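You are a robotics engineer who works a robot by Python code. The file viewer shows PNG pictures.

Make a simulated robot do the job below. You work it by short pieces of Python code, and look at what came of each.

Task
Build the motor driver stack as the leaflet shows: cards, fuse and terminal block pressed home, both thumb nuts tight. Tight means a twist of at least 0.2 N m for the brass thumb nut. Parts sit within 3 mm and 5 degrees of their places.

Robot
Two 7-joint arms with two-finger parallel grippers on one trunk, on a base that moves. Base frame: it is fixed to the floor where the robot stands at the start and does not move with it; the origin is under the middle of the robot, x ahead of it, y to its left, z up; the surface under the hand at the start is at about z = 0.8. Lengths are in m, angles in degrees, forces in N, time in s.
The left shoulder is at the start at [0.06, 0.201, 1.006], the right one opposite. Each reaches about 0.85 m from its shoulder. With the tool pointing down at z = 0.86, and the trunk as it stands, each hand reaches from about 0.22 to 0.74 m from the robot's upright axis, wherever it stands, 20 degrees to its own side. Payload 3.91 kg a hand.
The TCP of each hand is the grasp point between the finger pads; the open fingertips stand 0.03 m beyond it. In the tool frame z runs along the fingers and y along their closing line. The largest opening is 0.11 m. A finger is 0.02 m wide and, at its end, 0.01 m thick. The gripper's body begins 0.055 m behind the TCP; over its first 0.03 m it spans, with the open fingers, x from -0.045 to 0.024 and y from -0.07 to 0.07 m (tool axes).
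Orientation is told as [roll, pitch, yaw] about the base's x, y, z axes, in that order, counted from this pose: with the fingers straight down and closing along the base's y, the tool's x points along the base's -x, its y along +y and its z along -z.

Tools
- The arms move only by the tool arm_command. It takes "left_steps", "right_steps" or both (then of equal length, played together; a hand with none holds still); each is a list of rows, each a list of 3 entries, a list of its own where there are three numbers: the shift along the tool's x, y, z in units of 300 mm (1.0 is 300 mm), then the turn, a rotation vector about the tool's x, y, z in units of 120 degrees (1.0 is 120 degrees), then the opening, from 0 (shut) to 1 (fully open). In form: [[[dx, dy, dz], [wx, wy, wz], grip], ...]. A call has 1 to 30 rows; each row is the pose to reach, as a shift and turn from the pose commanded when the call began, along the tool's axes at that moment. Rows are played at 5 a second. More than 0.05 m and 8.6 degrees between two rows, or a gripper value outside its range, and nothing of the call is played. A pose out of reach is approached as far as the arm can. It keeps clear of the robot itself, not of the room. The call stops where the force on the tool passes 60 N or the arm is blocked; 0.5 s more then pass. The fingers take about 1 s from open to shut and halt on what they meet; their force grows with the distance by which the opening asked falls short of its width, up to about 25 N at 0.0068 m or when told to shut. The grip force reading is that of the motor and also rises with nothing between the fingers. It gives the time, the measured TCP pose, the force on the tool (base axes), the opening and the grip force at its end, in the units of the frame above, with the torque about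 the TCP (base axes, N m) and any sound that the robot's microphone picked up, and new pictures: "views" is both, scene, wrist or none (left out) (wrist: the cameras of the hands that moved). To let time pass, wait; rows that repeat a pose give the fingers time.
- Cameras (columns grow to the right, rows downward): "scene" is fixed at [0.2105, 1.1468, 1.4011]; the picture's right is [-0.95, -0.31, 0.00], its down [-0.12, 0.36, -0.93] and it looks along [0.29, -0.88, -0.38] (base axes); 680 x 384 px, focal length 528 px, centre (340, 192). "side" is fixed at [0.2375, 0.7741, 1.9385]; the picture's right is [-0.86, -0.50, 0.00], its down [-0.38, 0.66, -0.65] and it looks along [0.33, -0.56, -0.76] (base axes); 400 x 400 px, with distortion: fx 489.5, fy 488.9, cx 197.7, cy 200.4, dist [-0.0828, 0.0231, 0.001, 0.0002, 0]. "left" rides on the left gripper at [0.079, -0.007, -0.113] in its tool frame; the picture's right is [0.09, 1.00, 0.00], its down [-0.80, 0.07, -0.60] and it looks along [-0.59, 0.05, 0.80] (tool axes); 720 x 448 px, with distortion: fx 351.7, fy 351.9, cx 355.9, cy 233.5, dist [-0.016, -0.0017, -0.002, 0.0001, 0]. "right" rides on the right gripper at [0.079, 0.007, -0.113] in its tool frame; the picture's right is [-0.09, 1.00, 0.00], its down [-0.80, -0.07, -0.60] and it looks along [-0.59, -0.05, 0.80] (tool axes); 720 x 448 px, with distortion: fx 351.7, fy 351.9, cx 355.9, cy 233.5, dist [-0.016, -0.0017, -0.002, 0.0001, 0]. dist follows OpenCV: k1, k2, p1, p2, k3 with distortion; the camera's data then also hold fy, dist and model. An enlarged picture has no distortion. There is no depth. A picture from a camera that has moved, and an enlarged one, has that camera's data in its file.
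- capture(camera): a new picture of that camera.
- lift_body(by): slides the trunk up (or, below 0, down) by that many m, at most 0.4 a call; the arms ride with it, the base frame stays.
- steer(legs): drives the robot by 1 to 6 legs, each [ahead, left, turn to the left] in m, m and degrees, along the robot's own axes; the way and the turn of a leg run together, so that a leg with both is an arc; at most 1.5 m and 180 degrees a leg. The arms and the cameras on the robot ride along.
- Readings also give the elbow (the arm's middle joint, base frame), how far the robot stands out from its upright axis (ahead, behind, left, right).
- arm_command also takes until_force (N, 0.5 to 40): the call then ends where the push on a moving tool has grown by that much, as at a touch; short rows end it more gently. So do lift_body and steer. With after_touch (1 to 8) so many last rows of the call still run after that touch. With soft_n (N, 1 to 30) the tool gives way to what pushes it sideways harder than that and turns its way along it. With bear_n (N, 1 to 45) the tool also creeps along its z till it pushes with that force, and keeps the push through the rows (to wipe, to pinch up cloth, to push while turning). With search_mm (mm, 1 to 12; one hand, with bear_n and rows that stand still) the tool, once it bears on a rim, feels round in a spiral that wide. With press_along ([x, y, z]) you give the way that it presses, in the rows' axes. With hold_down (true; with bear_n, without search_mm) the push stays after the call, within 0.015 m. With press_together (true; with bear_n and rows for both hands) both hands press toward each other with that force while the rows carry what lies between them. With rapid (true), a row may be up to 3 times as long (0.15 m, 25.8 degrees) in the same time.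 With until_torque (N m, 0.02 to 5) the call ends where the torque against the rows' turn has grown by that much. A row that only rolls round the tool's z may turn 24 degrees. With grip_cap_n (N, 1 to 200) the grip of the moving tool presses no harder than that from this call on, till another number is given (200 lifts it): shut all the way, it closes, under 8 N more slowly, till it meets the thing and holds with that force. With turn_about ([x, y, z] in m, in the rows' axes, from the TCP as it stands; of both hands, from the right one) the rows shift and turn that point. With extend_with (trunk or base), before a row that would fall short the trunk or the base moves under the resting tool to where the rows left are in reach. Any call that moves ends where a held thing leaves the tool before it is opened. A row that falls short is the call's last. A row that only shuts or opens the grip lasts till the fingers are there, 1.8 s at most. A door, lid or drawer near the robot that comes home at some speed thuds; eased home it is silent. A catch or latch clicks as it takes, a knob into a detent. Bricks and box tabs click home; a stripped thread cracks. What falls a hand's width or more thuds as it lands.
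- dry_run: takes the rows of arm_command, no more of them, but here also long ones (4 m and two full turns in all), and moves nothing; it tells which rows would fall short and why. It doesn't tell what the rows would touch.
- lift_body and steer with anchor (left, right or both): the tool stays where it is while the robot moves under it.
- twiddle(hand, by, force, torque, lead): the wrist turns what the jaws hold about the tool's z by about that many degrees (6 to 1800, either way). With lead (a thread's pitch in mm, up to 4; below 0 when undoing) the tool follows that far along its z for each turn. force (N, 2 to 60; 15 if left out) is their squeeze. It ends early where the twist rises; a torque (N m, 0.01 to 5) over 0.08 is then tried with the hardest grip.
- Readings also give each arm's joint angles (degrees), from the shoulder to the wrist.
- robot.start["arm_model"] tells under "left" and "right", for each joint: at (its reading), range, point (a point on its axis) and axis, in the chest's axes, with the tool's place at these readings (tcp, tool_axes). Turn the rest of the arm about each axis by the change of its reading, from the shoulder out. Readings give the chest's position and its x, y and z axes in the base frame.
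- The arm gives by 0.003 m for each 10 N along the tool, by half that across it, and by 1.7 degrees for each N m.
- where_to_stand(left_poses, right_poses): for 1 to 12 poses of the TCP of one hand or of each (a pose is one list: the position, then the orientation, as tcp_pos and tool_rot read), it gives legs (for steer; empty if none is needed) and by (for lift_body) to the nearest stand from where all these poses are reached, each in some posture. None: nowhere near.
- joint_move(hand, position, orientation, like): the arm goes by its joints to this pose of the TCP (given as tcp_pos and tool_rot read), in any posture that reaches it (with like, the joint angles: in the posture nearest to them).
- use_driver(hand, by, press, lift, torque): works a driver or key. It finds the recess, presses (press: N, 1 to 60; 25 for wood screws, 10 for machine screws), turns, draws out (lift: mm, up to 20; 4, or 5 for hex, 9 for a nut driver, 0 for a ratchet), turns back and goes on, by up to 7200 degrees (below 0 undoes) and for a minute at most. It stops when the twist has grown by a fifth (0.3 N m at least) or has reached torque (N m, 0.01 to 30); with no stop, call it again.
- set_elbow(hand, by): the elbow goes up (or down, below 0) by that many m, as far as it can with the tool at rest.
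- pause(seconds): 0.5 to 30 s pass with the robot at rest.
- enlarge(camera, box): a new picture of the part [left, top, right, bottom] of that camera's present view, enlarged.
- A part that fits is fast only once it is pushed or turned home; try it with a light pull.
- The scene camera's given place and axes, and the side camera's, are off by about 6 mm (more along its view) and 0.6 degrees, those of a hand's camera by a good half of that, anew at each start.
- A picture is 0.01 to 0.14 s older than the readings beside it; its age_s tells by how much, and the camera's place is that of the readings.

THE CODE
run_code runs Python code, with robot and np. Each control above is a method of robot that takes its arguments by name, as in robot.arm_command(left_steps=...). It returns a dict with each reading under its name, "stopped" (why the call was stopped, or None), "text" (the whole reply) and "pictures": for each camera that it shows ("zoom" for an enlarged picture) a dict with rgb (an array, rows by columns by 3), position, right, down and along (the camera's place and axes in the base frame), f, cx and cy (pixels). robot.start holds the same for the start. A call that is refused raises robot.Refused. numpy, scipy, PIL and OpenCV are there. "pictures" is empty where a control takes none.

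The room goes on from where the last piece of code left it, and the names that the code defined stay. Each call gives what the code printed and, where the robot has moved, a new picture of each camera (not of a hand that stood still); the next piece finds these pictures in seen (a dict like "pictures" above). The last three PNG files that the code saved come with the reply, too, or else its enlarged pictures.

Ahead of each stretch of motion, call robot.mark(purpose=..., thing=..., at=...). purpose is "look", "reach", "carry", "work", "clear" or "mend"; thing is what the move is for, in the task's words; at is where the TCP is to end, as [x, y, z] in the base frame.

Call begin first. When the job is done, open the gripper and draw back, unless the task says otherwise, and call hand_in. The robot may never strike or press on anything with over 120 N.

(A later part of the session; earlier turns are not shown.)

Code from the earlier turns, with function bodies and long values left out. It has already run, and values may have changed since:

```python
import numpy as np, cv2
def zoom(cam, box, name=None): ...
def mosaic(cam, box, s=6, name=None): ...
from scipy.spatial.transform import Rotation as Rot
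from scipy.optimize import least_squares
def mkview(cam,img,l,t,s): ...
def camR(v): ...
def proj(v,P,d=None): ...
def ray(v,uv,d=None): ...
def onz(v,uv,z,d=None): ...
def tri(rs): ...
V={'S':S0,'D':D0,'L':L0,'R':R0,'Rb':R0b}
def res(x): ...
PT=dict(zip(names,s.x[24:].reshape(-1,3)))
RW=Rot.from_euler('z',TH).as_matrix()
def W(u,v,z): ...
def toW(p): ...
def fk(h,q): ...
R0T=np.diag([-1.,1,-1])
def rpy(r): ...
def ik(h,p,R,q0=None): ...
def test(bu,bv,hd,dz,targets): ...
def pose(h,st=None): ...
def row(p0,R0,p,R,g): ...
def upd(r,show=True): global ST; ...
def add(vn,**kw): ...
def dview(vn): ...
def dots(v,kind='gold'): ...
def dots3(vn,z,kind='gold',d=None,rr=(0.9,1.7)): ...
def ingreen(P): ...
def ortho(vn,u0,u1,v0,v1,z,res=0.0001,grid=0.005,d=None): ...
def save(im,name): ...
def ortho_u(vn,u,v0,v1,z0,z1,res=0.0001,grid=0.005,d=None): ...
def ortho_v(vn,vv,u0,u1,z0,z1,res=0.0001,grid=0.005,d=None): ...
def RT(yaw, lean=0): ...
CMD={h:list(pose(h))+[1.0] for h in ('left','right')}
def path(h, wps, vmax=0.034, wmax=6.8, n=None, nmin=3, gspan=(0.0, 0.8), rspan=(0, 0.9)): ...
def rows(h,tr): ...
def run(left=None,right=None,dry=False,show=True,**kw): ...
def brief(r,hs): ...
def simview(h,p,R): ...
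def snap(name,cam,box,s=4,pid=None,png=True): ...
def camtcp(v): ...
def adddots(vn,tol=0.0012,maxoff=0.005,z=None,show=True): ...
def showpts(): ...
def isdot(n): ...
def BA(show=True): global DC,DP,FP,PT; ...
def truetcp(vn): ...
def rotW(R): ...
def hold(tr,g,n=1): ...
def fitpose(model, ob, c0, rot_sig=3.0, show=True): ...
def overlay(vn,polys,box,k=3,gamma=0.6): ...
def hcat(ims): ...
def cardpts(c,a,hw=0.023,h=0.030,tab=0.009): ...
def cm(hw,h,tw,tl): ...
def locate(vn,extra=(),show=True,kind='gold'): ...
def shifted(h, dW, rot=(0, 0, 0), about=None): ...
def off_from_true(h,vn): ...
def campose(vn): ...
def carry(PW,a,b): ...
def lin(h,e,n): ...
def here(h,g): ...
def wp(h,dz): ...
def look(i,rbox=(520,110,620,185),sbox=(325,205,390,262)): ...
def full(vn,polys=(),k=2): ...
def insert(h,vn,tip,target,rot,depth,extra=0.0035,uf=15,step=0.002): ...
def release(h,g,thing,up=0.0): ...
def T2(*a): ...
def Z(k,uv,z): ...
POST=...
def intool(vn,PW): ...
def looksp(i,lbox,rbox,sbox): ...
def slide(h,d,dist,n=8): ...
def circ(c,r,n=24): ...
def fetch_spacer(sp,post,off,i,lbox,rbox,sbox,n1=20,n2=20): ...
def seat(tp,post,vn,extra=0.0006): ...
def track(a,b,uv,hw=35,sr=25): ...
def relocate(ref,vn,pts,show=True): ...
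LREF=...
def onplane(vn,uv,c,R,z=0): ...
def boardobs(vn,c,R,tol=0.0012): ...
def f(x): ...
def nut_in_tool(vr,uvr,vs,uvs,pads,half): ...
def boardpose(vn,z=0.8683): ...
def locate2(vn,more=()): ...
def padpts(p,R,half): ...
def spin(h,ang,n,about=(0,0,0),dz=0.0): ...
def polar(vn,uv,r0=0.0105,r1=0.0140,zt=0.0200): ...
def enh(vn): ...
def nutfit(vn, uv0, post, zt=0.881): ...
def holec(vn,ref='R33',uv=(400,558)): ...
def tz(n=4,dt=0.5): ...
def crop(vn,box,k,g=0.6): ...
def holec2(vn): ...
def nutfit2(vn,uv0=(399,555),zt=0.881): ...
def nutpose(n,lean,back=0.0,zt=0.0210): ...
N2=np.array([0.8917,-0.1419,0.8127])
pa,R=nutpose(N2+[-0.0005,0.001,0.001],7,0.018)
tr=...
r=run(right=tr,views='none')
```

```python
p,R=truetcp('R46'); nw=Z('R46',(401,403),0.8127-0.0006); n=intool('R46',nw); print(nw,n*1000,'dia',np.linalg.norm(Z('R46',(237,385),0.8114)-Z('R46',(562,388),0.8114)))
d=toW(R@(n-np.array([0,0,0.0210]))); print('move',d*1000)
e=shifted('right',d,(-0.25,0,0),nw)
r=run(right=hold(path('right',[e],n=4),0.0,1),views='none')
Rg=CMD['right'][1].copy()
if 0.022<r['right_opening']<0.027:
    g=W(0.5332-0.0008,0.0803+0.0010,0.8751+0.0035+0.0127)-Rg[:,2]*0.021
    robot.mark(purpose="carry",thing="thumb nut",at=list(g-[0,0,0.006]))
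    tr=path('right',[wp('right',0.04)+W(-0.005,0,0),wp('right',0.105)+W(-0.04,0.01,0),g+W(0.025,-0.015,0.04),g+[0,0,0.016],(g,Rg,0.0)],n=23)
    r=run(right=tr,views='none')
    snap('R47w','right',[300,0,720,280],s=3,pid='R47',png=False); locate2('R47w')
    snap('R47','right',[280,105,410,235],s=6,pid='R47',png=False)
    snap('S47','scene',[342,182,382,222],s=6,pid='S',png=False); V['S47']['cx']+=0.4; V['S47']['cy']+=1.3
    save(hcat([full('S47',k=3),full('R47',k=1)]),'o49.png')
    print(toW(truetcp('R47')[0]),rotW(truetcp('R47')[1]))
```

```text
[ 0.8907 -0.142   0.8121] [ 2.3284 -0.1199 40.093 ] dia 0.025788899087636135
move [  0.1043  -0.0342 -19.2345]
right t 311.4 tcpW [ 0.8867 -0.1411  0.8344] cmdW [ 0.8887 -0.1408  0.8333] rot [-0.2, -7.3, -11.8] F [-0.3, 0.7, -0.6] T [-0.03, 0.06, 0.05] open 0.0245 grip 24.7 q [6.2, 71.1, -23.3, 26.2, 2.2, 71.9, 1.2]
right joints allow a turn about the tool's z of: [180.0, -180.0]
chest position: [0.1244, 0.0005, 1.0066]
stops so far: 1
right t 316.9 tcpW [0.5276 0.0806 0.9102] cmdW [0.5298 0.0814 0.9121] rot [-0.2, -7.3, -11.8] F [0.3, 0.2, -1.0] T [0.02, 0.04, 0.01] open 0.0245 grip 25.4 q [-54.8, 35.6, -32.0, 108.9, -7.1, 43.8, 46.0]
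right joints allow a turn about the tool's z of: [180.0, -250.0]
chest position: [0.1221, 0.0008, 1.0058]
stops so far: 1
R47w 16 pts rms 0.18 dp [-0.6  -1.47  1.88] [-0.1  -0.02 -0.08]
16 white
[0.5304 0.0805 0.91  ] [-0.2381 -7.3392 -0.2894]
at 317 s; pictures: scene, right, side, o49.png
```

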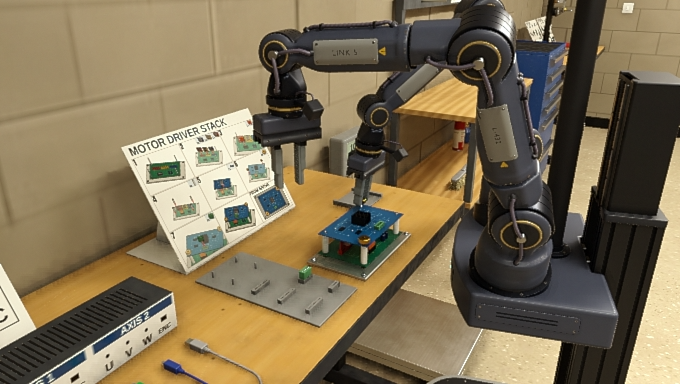

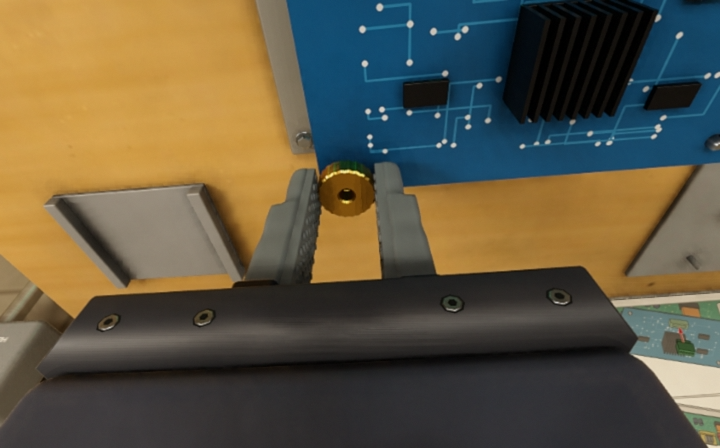

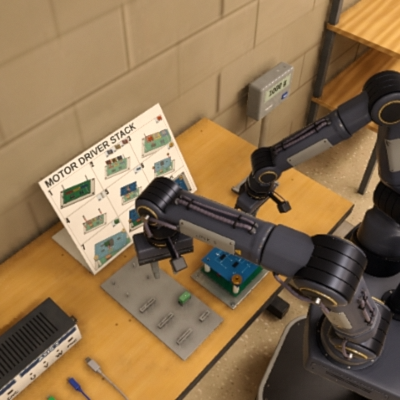

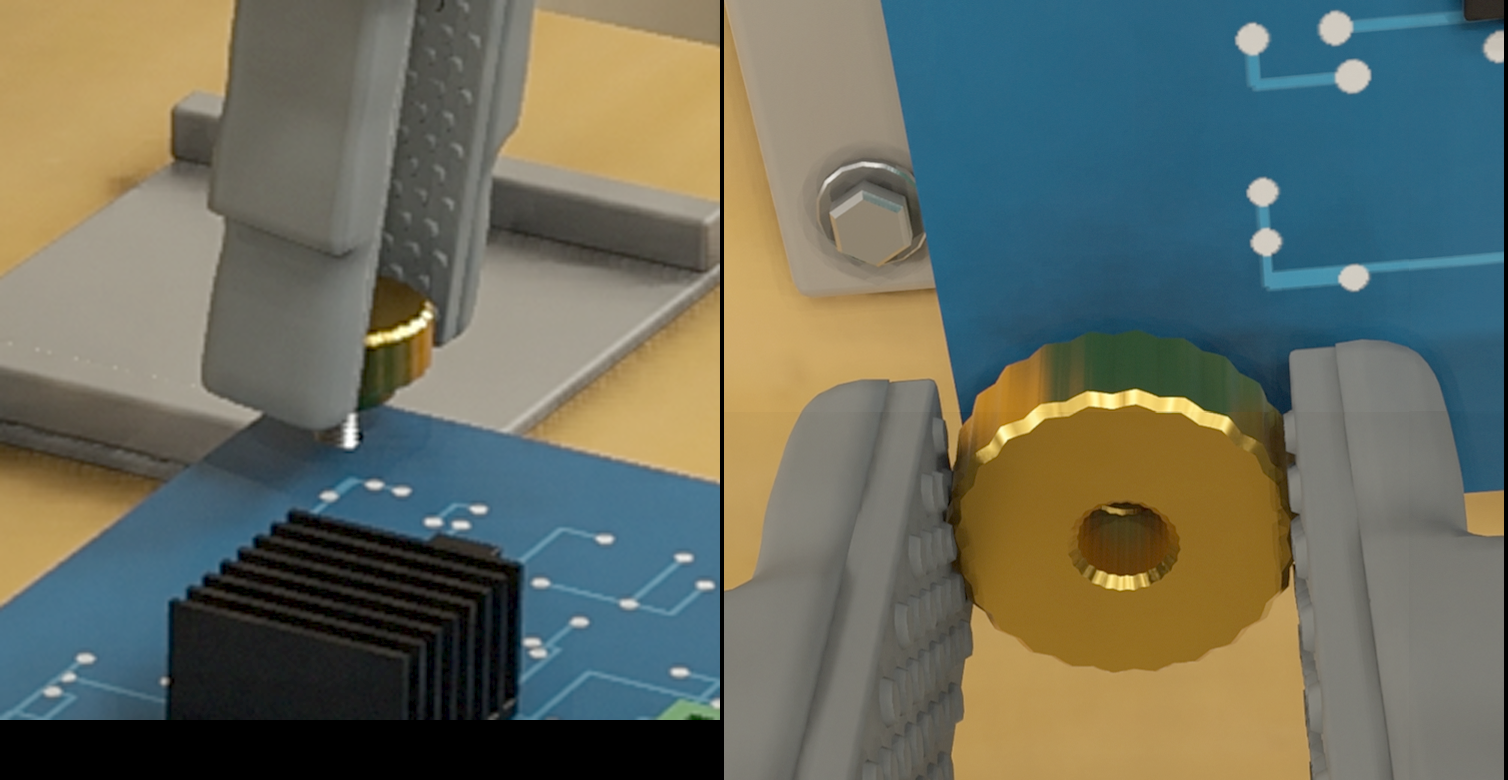

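```python
snap('L48','left',[10,40,275,260],s=5,pid='L48'); relocate('L23','L48',LREF)
cF,RF=boardpose('L48'); locate2('R47w')
p,R=truetcp('R47'); o,w=ray(V['R47'],(400,546),dview('R47')); o=(o-p)@R; w=w@R
ims=[]
for zt in (0.020,0.021,0.022):
    n=o+w*(zt-o[2])/w[2]; t=toW(p+R@n); print(n*1000,(t-[0,0,0.0127]-POST['B'])*1000)
    ims.append(overlay('S47',[circ(t-[0,0,0.0007],0.0126,36),circ(t-[0,0,0.0088],0.0126,36),circ(POST['B']-[0,0,0.0066],0.003,12)],(85,80,165,160),k=7))
save(hcat(ims),'o50.png')
```

```text
L48 8 rms 0.13 moved [ 0.1637  0.5198 -0.0261]
L48 44 board [483.65 164.73  -0.11] rms 0.54
R47w 16 pts rms 0.18 dp [-0.86 -1.52  1.81] [-0.09 -0.09 -0.  ]
16 white
[ 1.0278  0.093  20.    ] [-1.4488 -0.2533  2.1991]
[ 0.4431  0.0128 21.    ] [-0.7419 -0.3424  1.2822]
[-0.1416 -0.0674 22.    ] [-0.035  -0.4316  0.3653]
at 317 s; pictures: L48.png, o50.png
```

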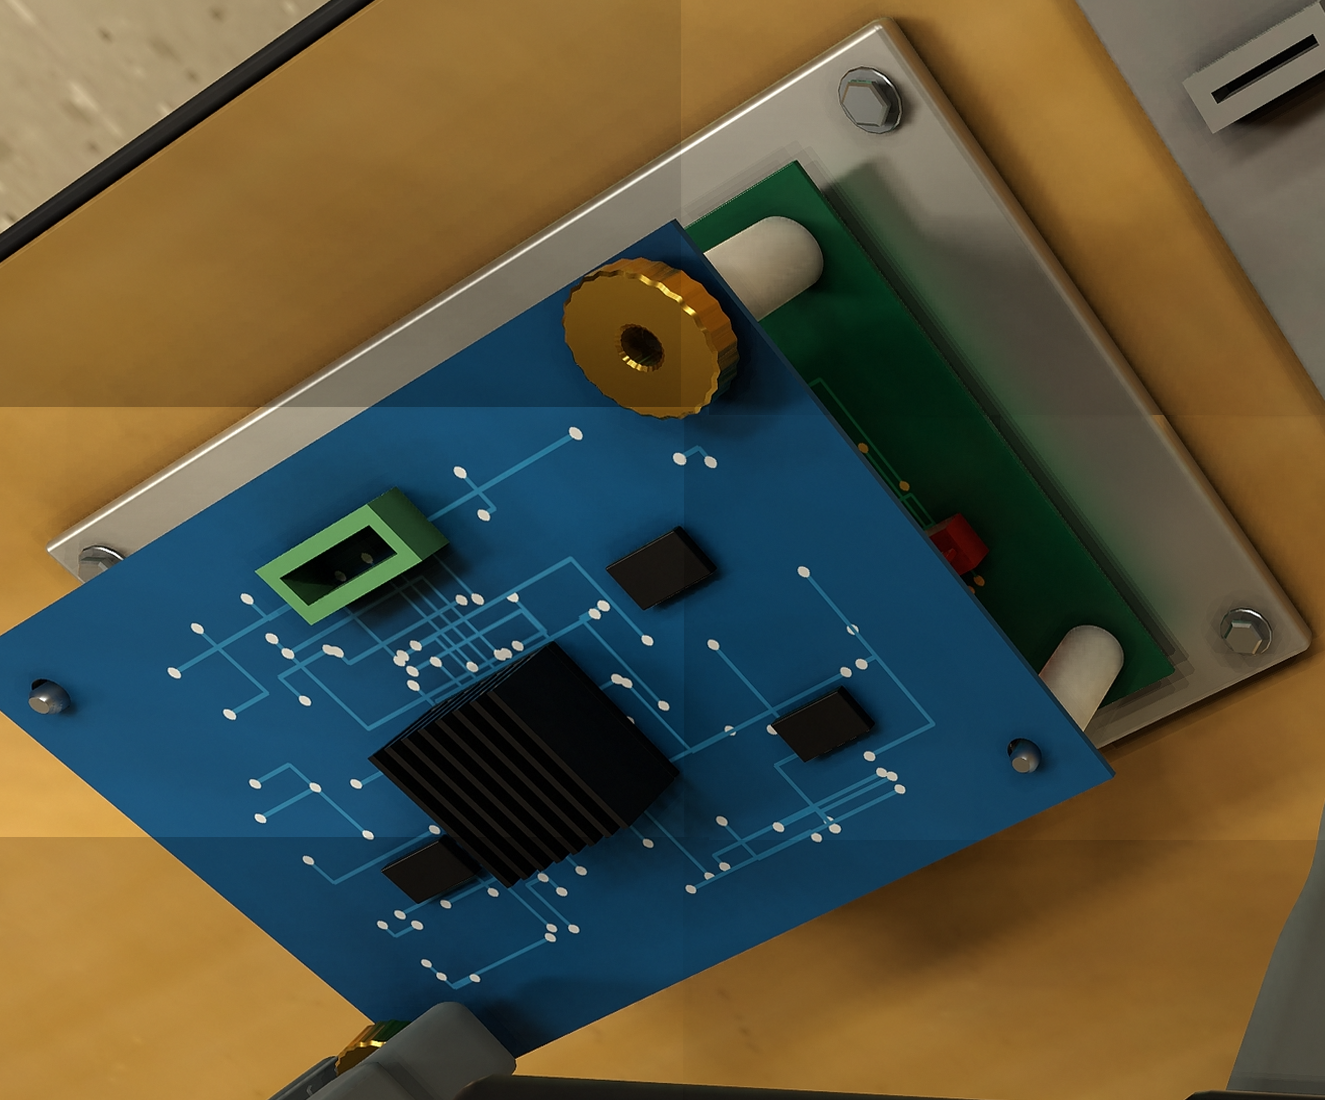

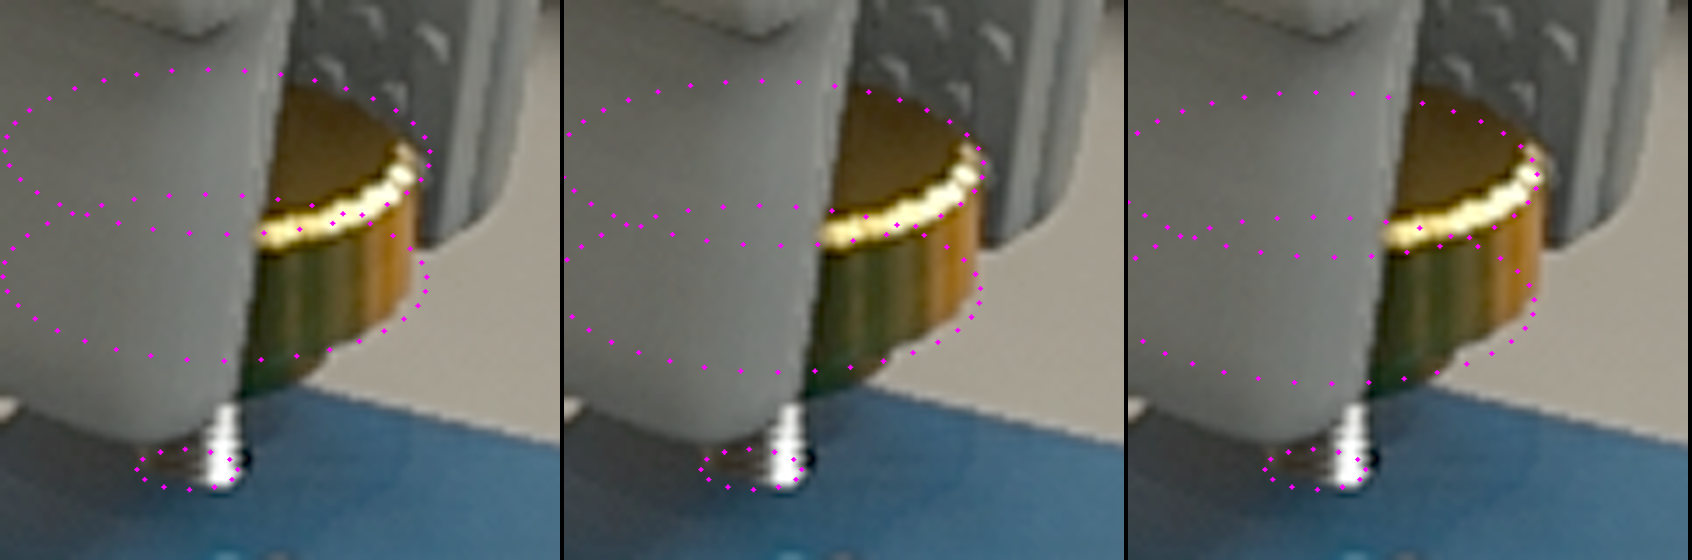

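```python
n=o+w*(0.0213-o[2])/w[2]; NIN=n.copy()
tr=[shifted('right',[0.00055,0.00037,-z]) for z in (0.0001,0.0008,0.0016,0.0024,0.0032,0.004,0.0048)]
r=run(right=tr,until_force=6,views='none')
snap('R49w','right',[300,0,720,280],s=3,pid='R49',png=False); locate2('R49w')
p,R=truetcp('R49w'); nt=toW(p+R@NIN); print('nut top',nt,'on post by',(POST['B'][2]-(nt[2]-0.0127))*1000)
snap('S49','scene',[342,182,382,222],s=6,pid='S',png=False); save(full('S49',k=3),'o51.png')
if r['stopped'] is None and nt[2]<0.8862:
    robot.mark(purpose="work",thing="thumb nut",at=list(W(0.5332,0.0803,0.902)))
    ab=toW(CMD['right'][0]+CMD['right'][1]@NIN)
    tr=[shifted('right',[0,0,-0.0006*i/10],(0,0,-8*i),ab) for i in range(1,11)]
    r=run(right=tr,until_torque=0.15,views='none')
```

```text
right t 318.9 tcpW [0.5297 0.0826 0.9103] cmdW [0.5304 0.0818 0.9073] rot [-0.2, -7.3, -11.8] F [0.1, 0.4, -0.9] T [-0.01, 0.02, -0.03] open 0.0245 grip 25.1 q [-54.6, 35.8, -31.9, 108.5, -7.1, 43.9, 46.0]
right joints allow a turn about the tool's z of: [180.0, -250.0]
chest position: [0.1221, 0.0008, 1.0058]
stops so far: 1
stopped in row 7 (right hand): the force on the tool changed by as much as was asked; the commanded pose now lies on the row's line, as far along as the tool got
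R49w 17 pts rms 0.44 dp [-1.4  -1.07  1.44] [-0.15 -0.1   0.07]
17 white
nut top [0.5342 0.0807 0.8887] on post by -0.921908298558316
at 319 s; pictures: scene, side, o51.png
```

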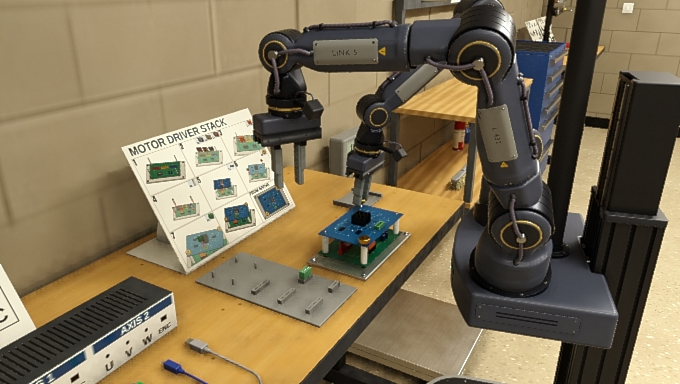

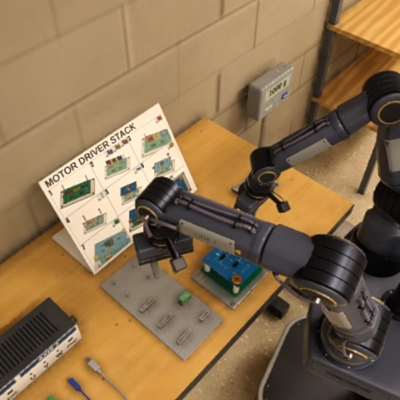

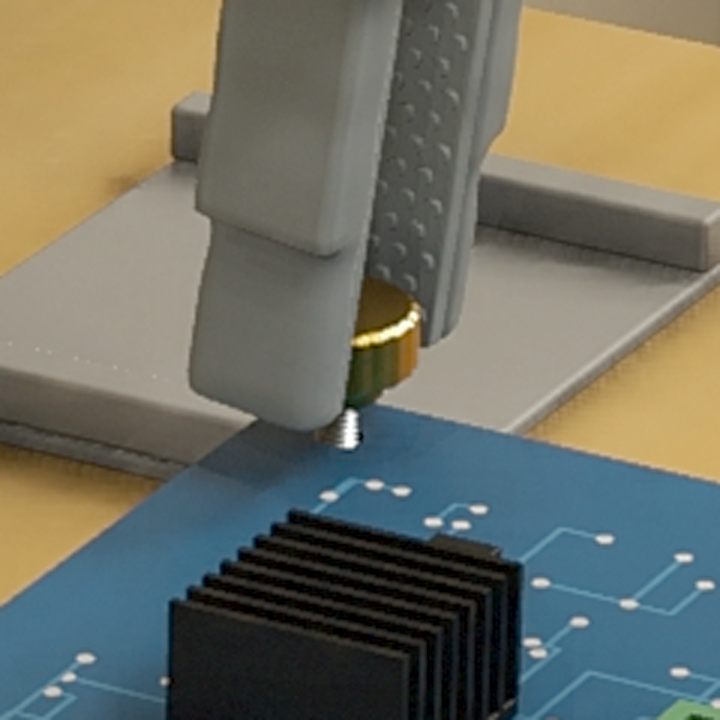

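```python
robot.mark(purpose="mend",thing="thumb nut",at=list(W(0.5305,0.0803,0.906)))
CMD['right'][0][2]=0.9118
e=shifted('right',[-0.0009,-0.0004,-0.0006])
r=run(right=[e,e],views='none')
def nutnow(i):
    snap(f'R{i}w','right',[300,0,720,280],s=3,pid=f'R{i}',png=False); locate2(f'R{i}w')
    snap(f'R{i}','right',[280,105,410,235],s=6,pid=f'R{i}',png=False)
    snap(f'S{i}','scene',[342,182,382,222],s=6,pid='S',png=False); V[f'S{i}']['cx']+=0.4; V[f'S{i}']['cy']+=1.3
    p,R=truetcp(f'R{i}w'); nt=toW(p+R@NIN); print('nut bottom - tip mm',(nt-[0,0,0.0127]-POST['B'])*1000,'tool',toW(p),rotW(R))
    save(hcat([overlay(f'S{i}',[circ(nt-[0,0,0.0007],0.0126,36),circ(POST['B']-[0,0,0.0066],0.003,12)],(65,70,175,170),k=7),full(f'R{i}',k=1)]),f'on{i}.png')
    return nt
nt=nutnow(50); print(track('R47','R50',(400,546),hw=62))
```

```text
right t 319.4 tcpW [0.5291 0.0823 0.9098] cmdW [0.5295 0.0814 0.9112] rot [-0.2, -7.3, -11.8] F [-0.2, 0.4, 0.3] T [0.0, 0.0, -0.01] open 0.0245 grip 24.7 q [-54.7, 35.8, -31.9, 108.8, -7.1, 43.7, 46.1]
right joints allow a turn about the tool's z of: [180.0, -250.0]
chest position: [0.1221, 0.0008, 1.0058]
stops so far: 1
R50w 23 pts rms 0.31 dp [-1.15 -0.69  0.31] [-0.12  0.09  0.18]
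23 white
nut bottom - tip mm [-0.1672  0.2989  0.0936] tool [0.5305 0.0807 0.909 ] [-0.0724 -7.4869 -0.4244]
(array([400.0167, 546.0012]), np.float32(0.9990459))
at 319 s; pictures: scene, side, on50.png
```

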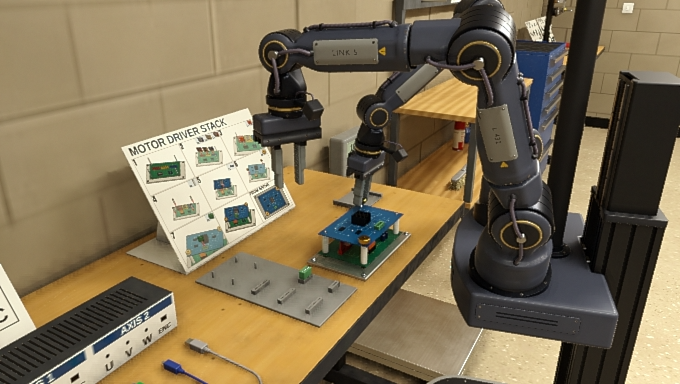

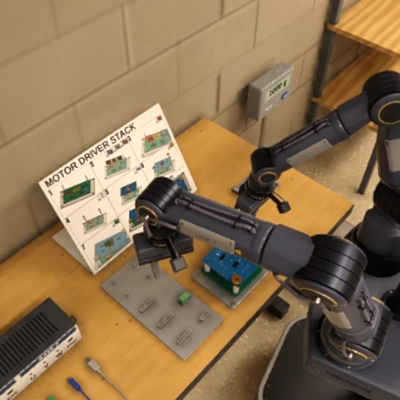

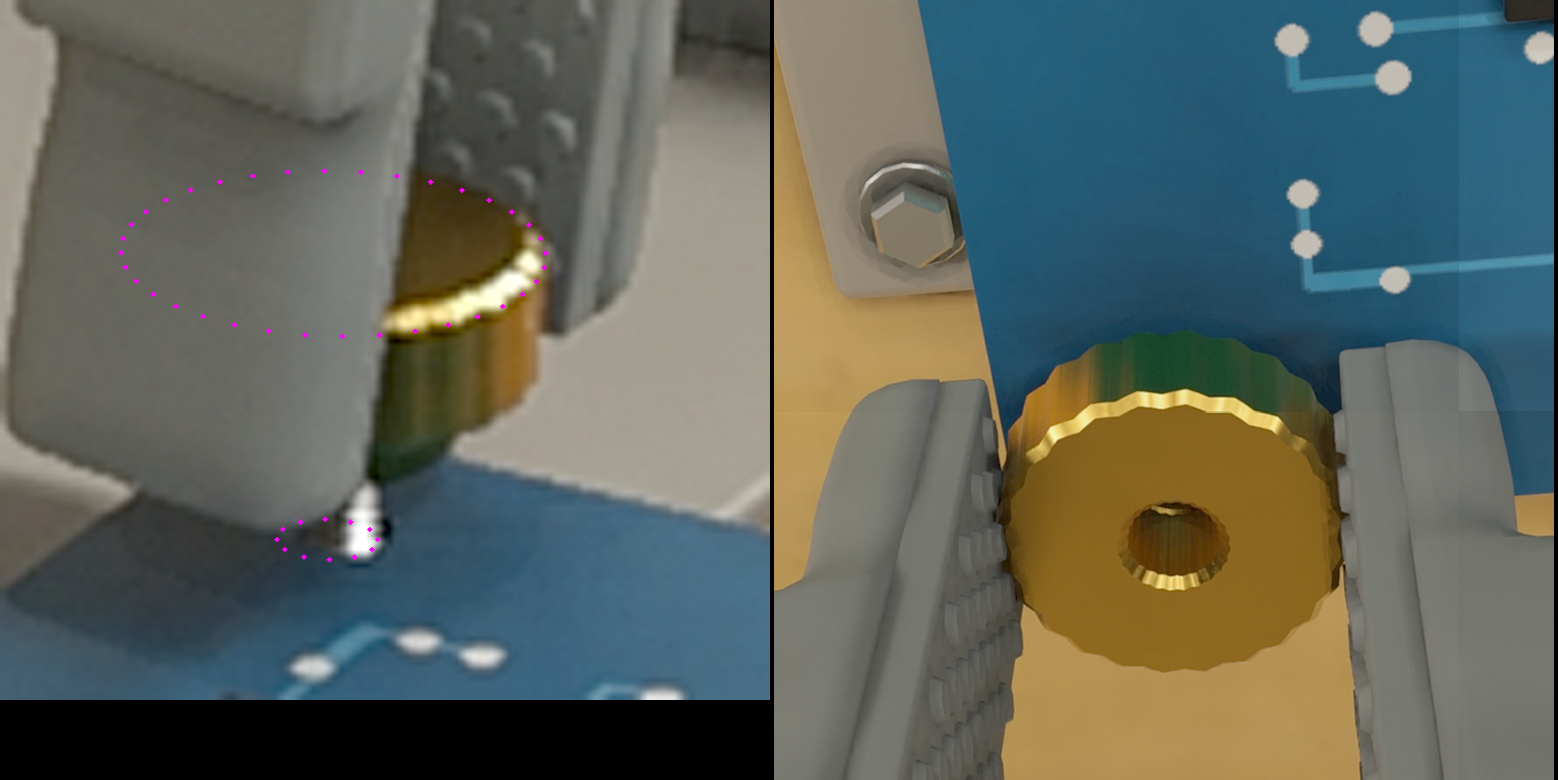

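```python
robot.mark(purpose="carry",thing="thumb nut",at=list(W(0.5305,0.0803,0.906)))
r=run(right=[shifted('right',[0,-0.0002,-z]) for z in (0.0006,0.0014,0.0022,0.003,0.0036)],views='none')
nt=nutnow(51)
```

```text
right t 320.6 tcpW [0.5289 0.0821 0.9068] cmdW [0.5295 0.0812 0.9076] rot [-0.5, -7.5, -11.9] F [1.2, -3.7, 2.8] T [-0.07, 0.0, 0.03] open 0.0245 grip 24.8 q [-54.6, 36.1, -31.9, 109.0, -7.1, 43.3, 46.2]
right joints allow a turn about the tool's z of: [180.0, -250.0]
chest position: [0.1221, 0.0004, 1.0059]
stops so far: 1
R51w 22 pts rms 0.47 dp [-0.56 -0.58  1.3 ] [-0.23  0.06  0.18]
22 white
nut bottom - tip mm [-0.2604 -0.7404 -2.4743] tool [0.5304 0.0797 0.9065] [-0.2159 -7.5784 -0.4711]
at 321 s; pictures: scene, side, on51.png
```

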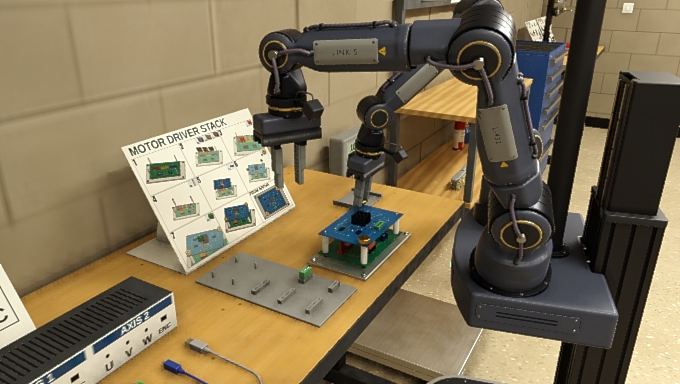

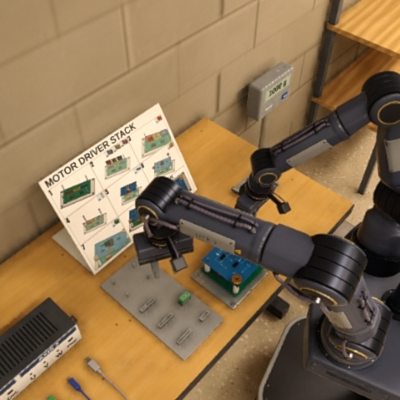

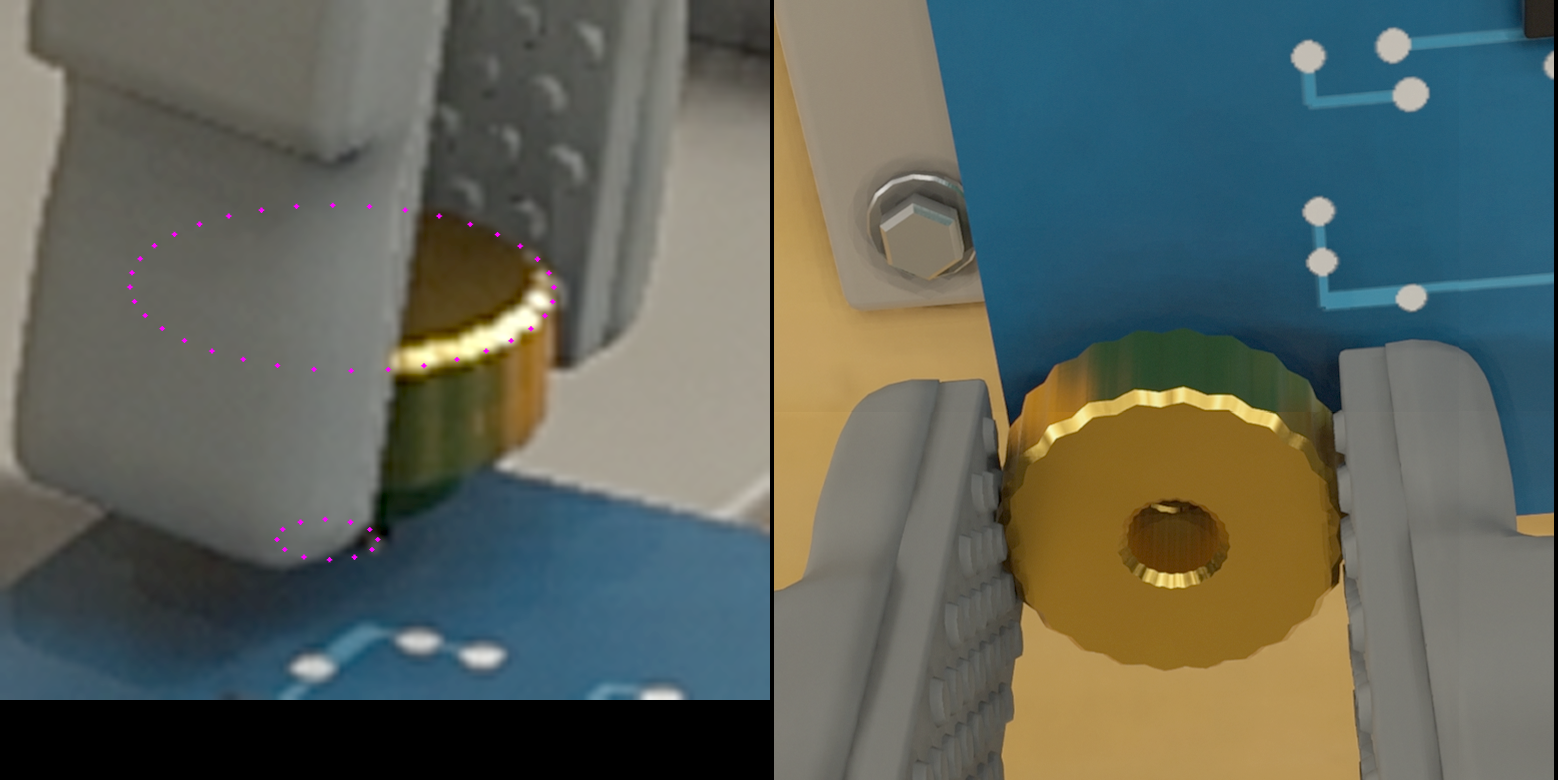

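```python
robot.mark(purpose="work",thing="thumb nut",at=list(W(0.5332,0.0803,0.902)))
ab=toW(CMD['right'][0]+CMD['right'][1]@NIN)
tr=[shifted('right',[0.0003,-0.0005,-0.0004*i/11],(0,0,-8*i),ab) for i in range(1,12)]
r=run(right=tr,until_torque=0.15,views='none')
snap('R52w','right',[100,0,500,280],s=3,pid='R52',png=True); locate2('R52w')
p,R=truetcp('R52w'); nt=toW(p+R@NIN); print('nut',(nt-[0,0,0.0127]-POST['B'])*1000,toW(p),rotW(R),'cmd-true',off_from_true('right','R52w')*1000)
```

```text
right t 323.4 tcpW [0.5325 0.0841 0.907 ] cmdW [0.5321 0.0829 0.9072] rot [0.0, -6.9, -100.1] F [2.8, 1.1, 1.2] T [-0.04, -0.01, 0.01] open 0.0245 grip 25.1 q [-65.5, 49.8, -52.3, 100.7, 15.6, 57.3, 114.6]
right joints allow a turn about the tool's z of: [90.0, -340.0]
chest position: [0.1223, 0.0011, 1.0059]
stops so far: 1
R52w 22 pts rms 0.23 dp [-0.07 -0.36  1.46] [ 0.17  0.01 -0.21]
22 white
nut [ 0.1048 -0.6496 -2.9402] [0.5333 0.0819 0.906 ] [ -0.2129  -6.7779 -88.3381] cmd-true [-1.1868  0.9896  1.1577]
at 323 s; pictures: scene, right, side, R52w.png
```

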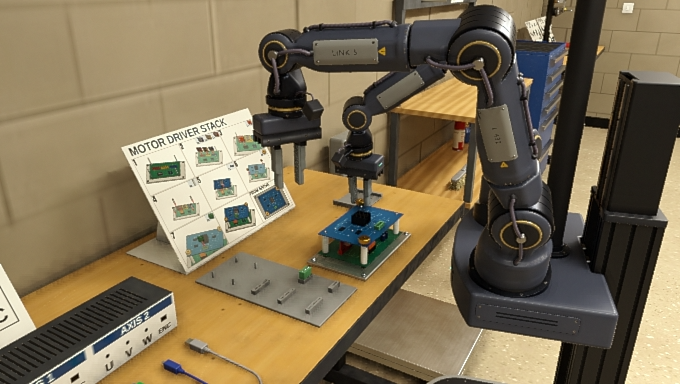

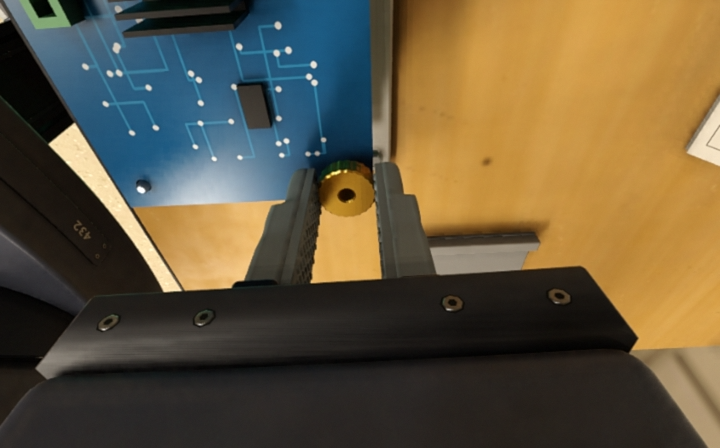

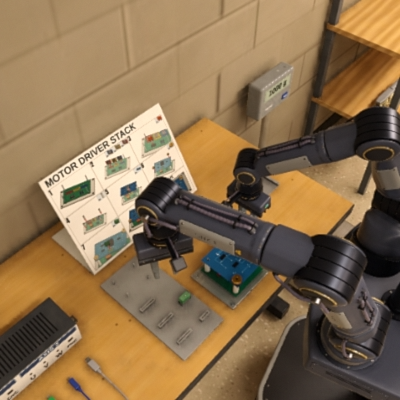

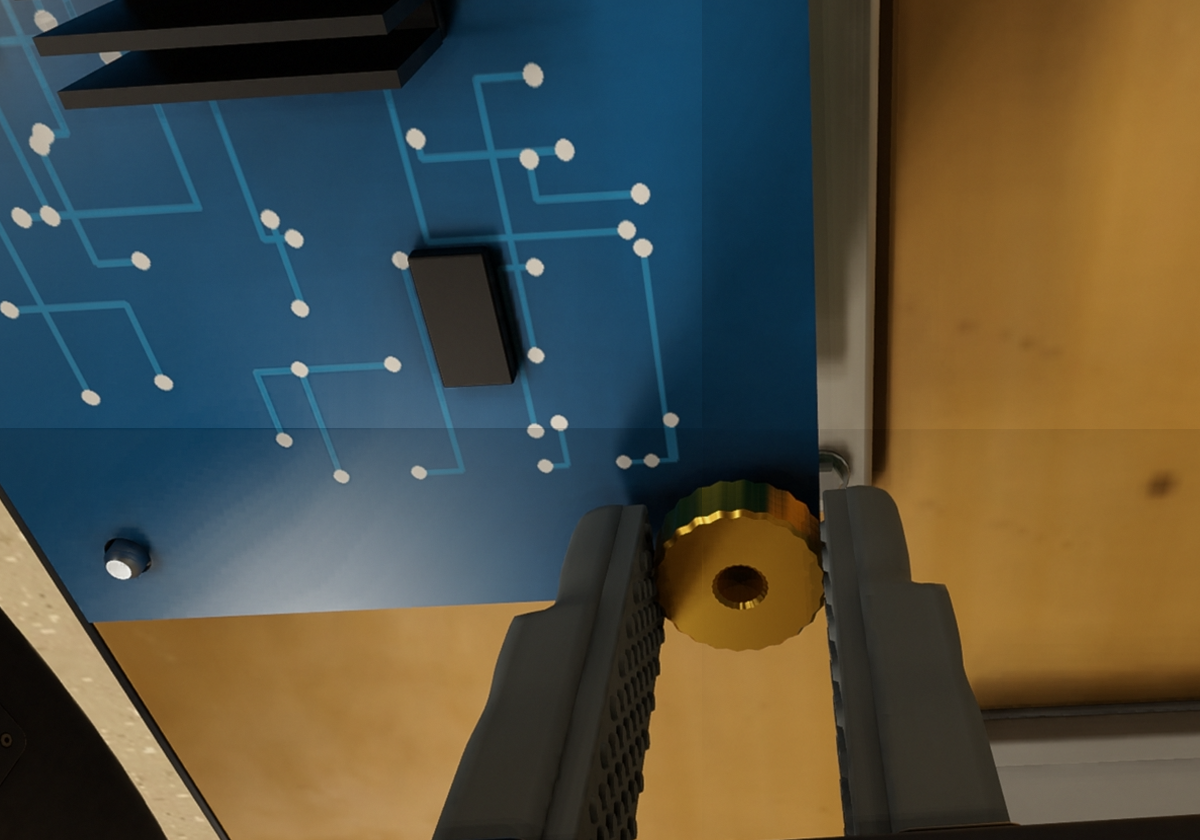

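```python
ab=toW(CMD['right'][0]+CMD['right'][1]@NIN); PC=W(ab[0]+0.0003,ab[1]+0.0002,ab[2]+0.0207)
p0,R0_,_=CMD['right']; yaw0=rotW(R0_)[2]; print(toW(PC),rotW(R0_))
def RTy(y): return RW@rpy([0,0,y])
# straighten in the first rows (within the 8.6 degree limit), then pure rolls
tr=[(p0,R0_,0.30)]
for k,(f_,dy) in enumerate([(0.5,6),(1.0,13)]):
    tr.append((p0+(PC-p0)*f_,RW@Rot.from_euler('z',yaw0+dy,degrees=True).as_matrix()@Rot.from_euler('y',-7*(1-f_),degrees=True).as_matrix()@R0T,0.30))
ys=list(np.linspace(yaw0+13,126,10)[1:])+[135]
tr+=[(PC,RTy(y),0.30) for y in ys]
run(right=hold(tr,0.0,1),dry=True)
r=run(right=hold(tr,0.0,1),views='none')
def stroke(dz=0.0006,**kw):
    p,R,g=CMD['right']; a=np.cumsum([12]+[24-0.01]*8+[12])
    return run(right=[(p+R[:,2]*dz*x/216,R@Rot.from_euler('z',x,degrees=True).as_matrix(),0.0) for x in a],views='none',**kw)
def back(shift=(0,0,0)):
    p,R,g=CMD['right']; a=np.cumsum([12]+[24-0.01]*8+[12]); q=p+W(*shift)
    tr=[(p,R,0.30)]+[(q,R@Rot.from_euler('z',-x,degrees=True).as_matrix(),0.30) for x in a]
    return run(right=hold(tr,0.0,1),views='none')
r=stroke(until_torque=0.35)
def nutz(i):
    snap(f'R{i}w','right',[100,0,500,280],s=3,pid=f'R{i}',png=False); locate2(f'R{i}w')
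    snap(f'R{i}','right',[280,105,410,235],s=6,pid=f'R{i}')
    uv,q=holec2(f'R{i}'); print(uv,q,toW(truetcp(f'R{i}')[0])); return nutfit(f'R{i}',tuple(uv),'B')
nutz(53)
```

```text
[0.5324 0.0808 0.9067] [ -0.2519  -6.9999 -87.9693]
right hand would fall short: row 11, 12, 13, 14 (row 11: joint 6, 7 at its end (1 is at the shoulder); short by 0.001 m and 64.0 degrees; another posture of the arm reaches the last pose; with extend_with the robot looks for a place from which the rows are in reach)
right t 327.5 tcpW [0.5316 0.0806 0.9049] cmdW [0.5324 0.0808 0.9067] rot [-0.5, 0.2, 123.4] F [-1.0, 0.3, -0.1] T [0.02, 0.04, -0.02] open 0.0245 grip 24.3 q [-23.2, 33.9, 5.3, 104.9, -26.3, 53.5, -74.9]
right joints allow a turn about the tool's z of: [320.0, -120.0]
chest position: [0.1223, 0.0007, 1.0055]
stops so far: 1
right t 329.9 tcpW [0.533  0.0788 0.905 ] cmdW [0.5324 0.0808 0.9061] rot [0.4, -0.2, -92.8] F [1.6, -2.5, 0.4] T [-0.09, 0.1, 0.03] open 0.0244 grip 24.7 q [-62.3, 44.5, -49.0, 104.8, 16.6, 51.0, 105.0]
right joints allow a turn about the tool's z of: [100.0, -340.0]
chest position: [0.1219, 0.0024, 1.0063]
stops so far: 1
R53w 22 pts rms 0.25 dp [0.17 1.   1.31] [ 0.09  0.03 -0.28]
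22 white
[390.7482 544.6126] 0.85742635 [0.5334 0.0779 0.9038]
R53 tool yaw -81.1 knurl phase 6.5 amp 0.17 top on axis [0.5328 0.0803 0.8861]
at 330 s; pictures: scene, right, side, R53.png
```

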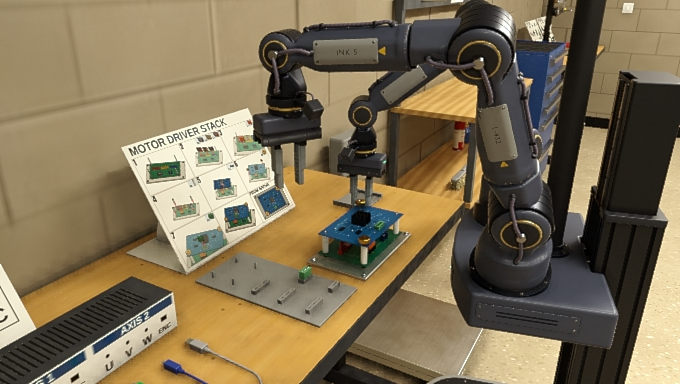

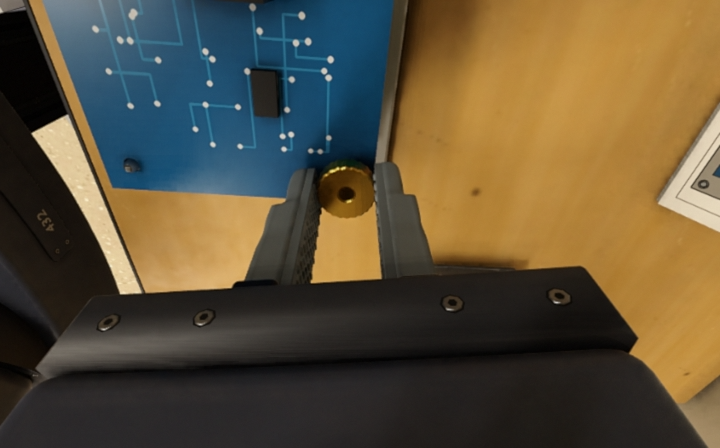

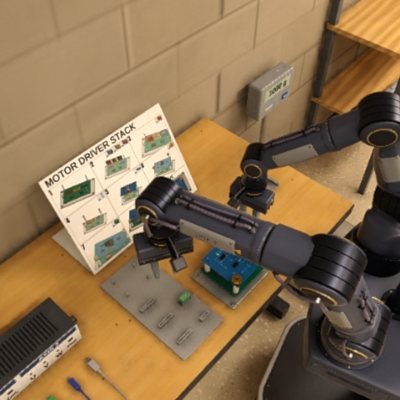

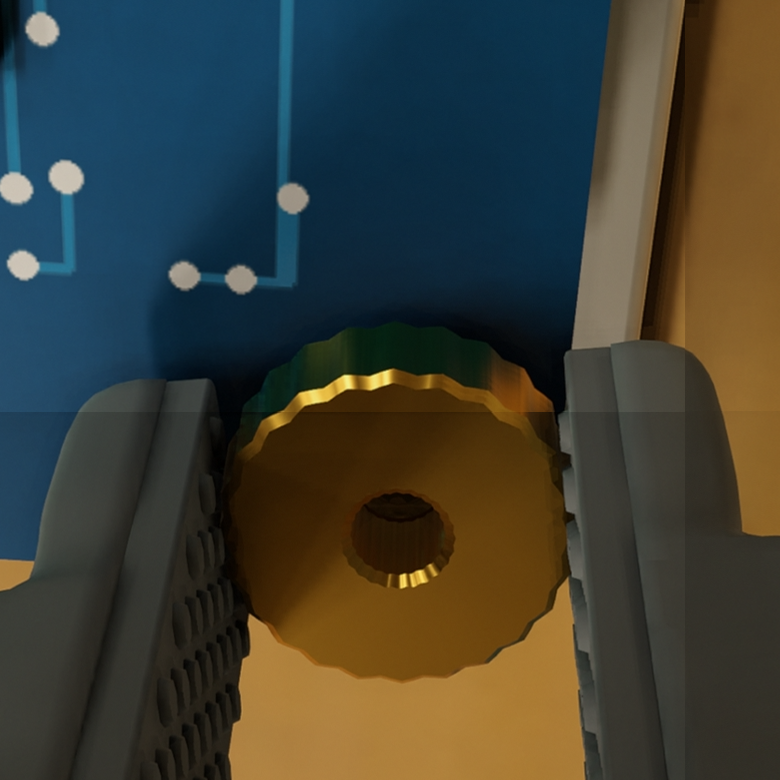

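```python
for i in range(5):
    r=back((0.0002,0.0007,0) if i==0 else (0,0,0.0001))
    if r['stopped'] or not 0.023<r['right_opening']<0.026: break
    r=stroke(until_torque=0.35)
    if r['stopped'] or np.linalg.norm(r['right_contact_force'])>10: break
nutz(54)
```

```text
right t 333.6 tcpW [0.5317 0.0823 0.904 ] cmdW [0.5326 0.0815 0.9061] rot [0.0, -0.1, 123.5] F [-1.8, -0.6, 0.6] T [0.01, 0.0, 0.01] open 0.024 grip 25.4 q [-23.0, 34.3, 5.2, 104.5, -25.8, 53.8, -75.3]
right joints allow a turn about the tool's z of: [320.0, -120.0]
chest position: [0.1218, 0.0024, 1.0059]
stops so far: 1
right t 336.0 tcpW [0.5326 0.0789 0.905 ] cmdW [0.5326 0.0815 0.9055] rot [0.3, -0.2, -92.8] F [-0.3, -4.9, 1.5] T [-0.18, -0.03, 0.01] open 0.024 grip 24.5 q [-61.7, 44.4, -48.3, 104.7, 16.2, 51.1, 105.4]
right joints allow a turn about the tool's z of: [100.0, -340.0]
chest position: [0.1217, 0.0022, 1.0061]
stops so far: 1
right t 340.6 tcpW [0.531  0.0813 0.9031] cmdW [0.5326 0.0815 0.9056] rot [0.1, 0.2, 123.0] F [-0.2, -0.7, -0.1] T [-0.01, 0.06, 0.02] open 0.024 grip 25.2 q [-22.6, 34.5, 5.9, 104.5, -26.5, 54.0, -74.3]
right joints allow a turn about the tool's z of: [320.0, -120.0]
chest position: [0.1218, 0.0024, 1.0059]
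stops so far: 1
right t 343.1 tcpW [0.5325 0.08   0.9025] cmdW [0.5326 0.0815 0.905 ] rot [0.1, -0.4, -93.2] F [0.8, -6.7, 0.4] T [-0.11, 0.09, 0.04] open 0.024 grip 24.8 q [-61.8, 44.5, -48.3, 104.4, 15.9, 51.3, 106.2]
right joints allow a turn about the tool's z of: [100.0, -340.0]
chest position: [0.1228, -0.0002, 1.0058]
stops so far: 1
right t 347.4 tcpW [0.5313 0.0809 0.9033] cmdW [0.5326 0.0815 0.9051] rot [0.1, 0.2, 123.4] F [-0.1, 0.5, -0.6] T [-0.01, 0.01, 0.02] open 0.0244 grip 24.4 q [-22.4, 34.3, 6.3, 104.5, -26.7, 54.1, -74.5]
right joints allow a turn about the tool's z of: [320.0, -120.0]
chest position: [0.123, 0.0001, 1.0058]
stops so far: 1
right t 349.8 tcpW [0.5316 0.0801 0.904 ] cmdW [0.5326 0.0815 0.9045] rot [0.2, 0.0, -93.0] F [0.7, -5.1, 0.6] T [-0.16, -0.04, 0.02] open 0.0244 grip 24.9 q [-61.3, 44.1, -47.8, 104.6, 15.7, 51.0, 105.9]
right joints allow a turn about the tool's z of: [100.0, -340.0]
chest position: [0.1228, 0.0, 1.0062]
stops so far: 1
right t 353.7 tcpW [0.5322 0.0812 0.9027] cmdW [0.5326 0.0815 0.9046] rot [-0.3, 0.1, 123.5] F [-1.6, -1.1, 0.1] T [-0.04, 0.03, 0.01] open 0.0248 grip 25.3 q [-22.4, 34.4, 6.2, 104.8, -26.8, 53.5, -74.5]
right joints allow a turn about the tool's z of: [320.0, -120.0]
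chest position: [0.1227, 0.0, 1.0063]
stops so far: 1
right t 356.2 tcpW [0.5333 0.0794 0.9021] cmdW [0.5326 0.0815 0.904 ] rot [0.1, -0.4, -93.1] F [-0.5, -7.8, 0.6] T [-0.18, -0.03, 0.02] open 0.0248 grip 25.0 q [-60.8, 44.0, -46.9, 104.5, 14.8, 50.9, 106.8]
right joints allow a turn about the tool's z of: [100.0, -340.0]
chest position: [0.1228, -0.0004, 1.0063]
stops so far: 1
right t 360.8 tcpW [0.5319 0.0803 0.9021] cmdW [0.5326 0.0815 0.9041] rot [0.0, 0.0, 123.4] F [-1.2, -0.8, -0.4] T [-0.01, 0.02, -0.04] open 0.0246 grip 24.7 q [-21.5, 34.5, 7.1, 104.5, -27.2, 54.1, -74.2]
right joints allow a turn about the tool's z of: [320.0, -120.0]
chest position: [0.1229, 0.0001, 1.0063]
stops so far: 1
right t 363.1 tcpW [0.532  0.0804 0.9016] cmdW [0.5326 0.0815 0.9035] rot [0.1, -0.3, -92.9] F [-0.8, -4.2, 0.2] T [-0.06, 0.07, 0.08] open 0.0244 grip 24.7 q [-60.2, 43.6, -45.9, 104.5, 13.9, 50.7, 107.5]
right joints allow a turn about the tool's z of: [100.0, -340.0]
chest position: [0.1228, 0.0001, 1.0061]
stops so far: 1
R54w 22 pts rms 0.24 dp [-0.9   1.49  1.25] [ 0.05 -0.01 -0.11]
22 white
[393.4224 551.0453] 0.8662134 [0.5334 0.079  0.9018]
R54 tool yaw -81.3 knurl phase 7.9 amp 0.18 top on axis [0.533  0.0803 0.8832]
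at 363 s; pictures: scene, side, R54.png
```

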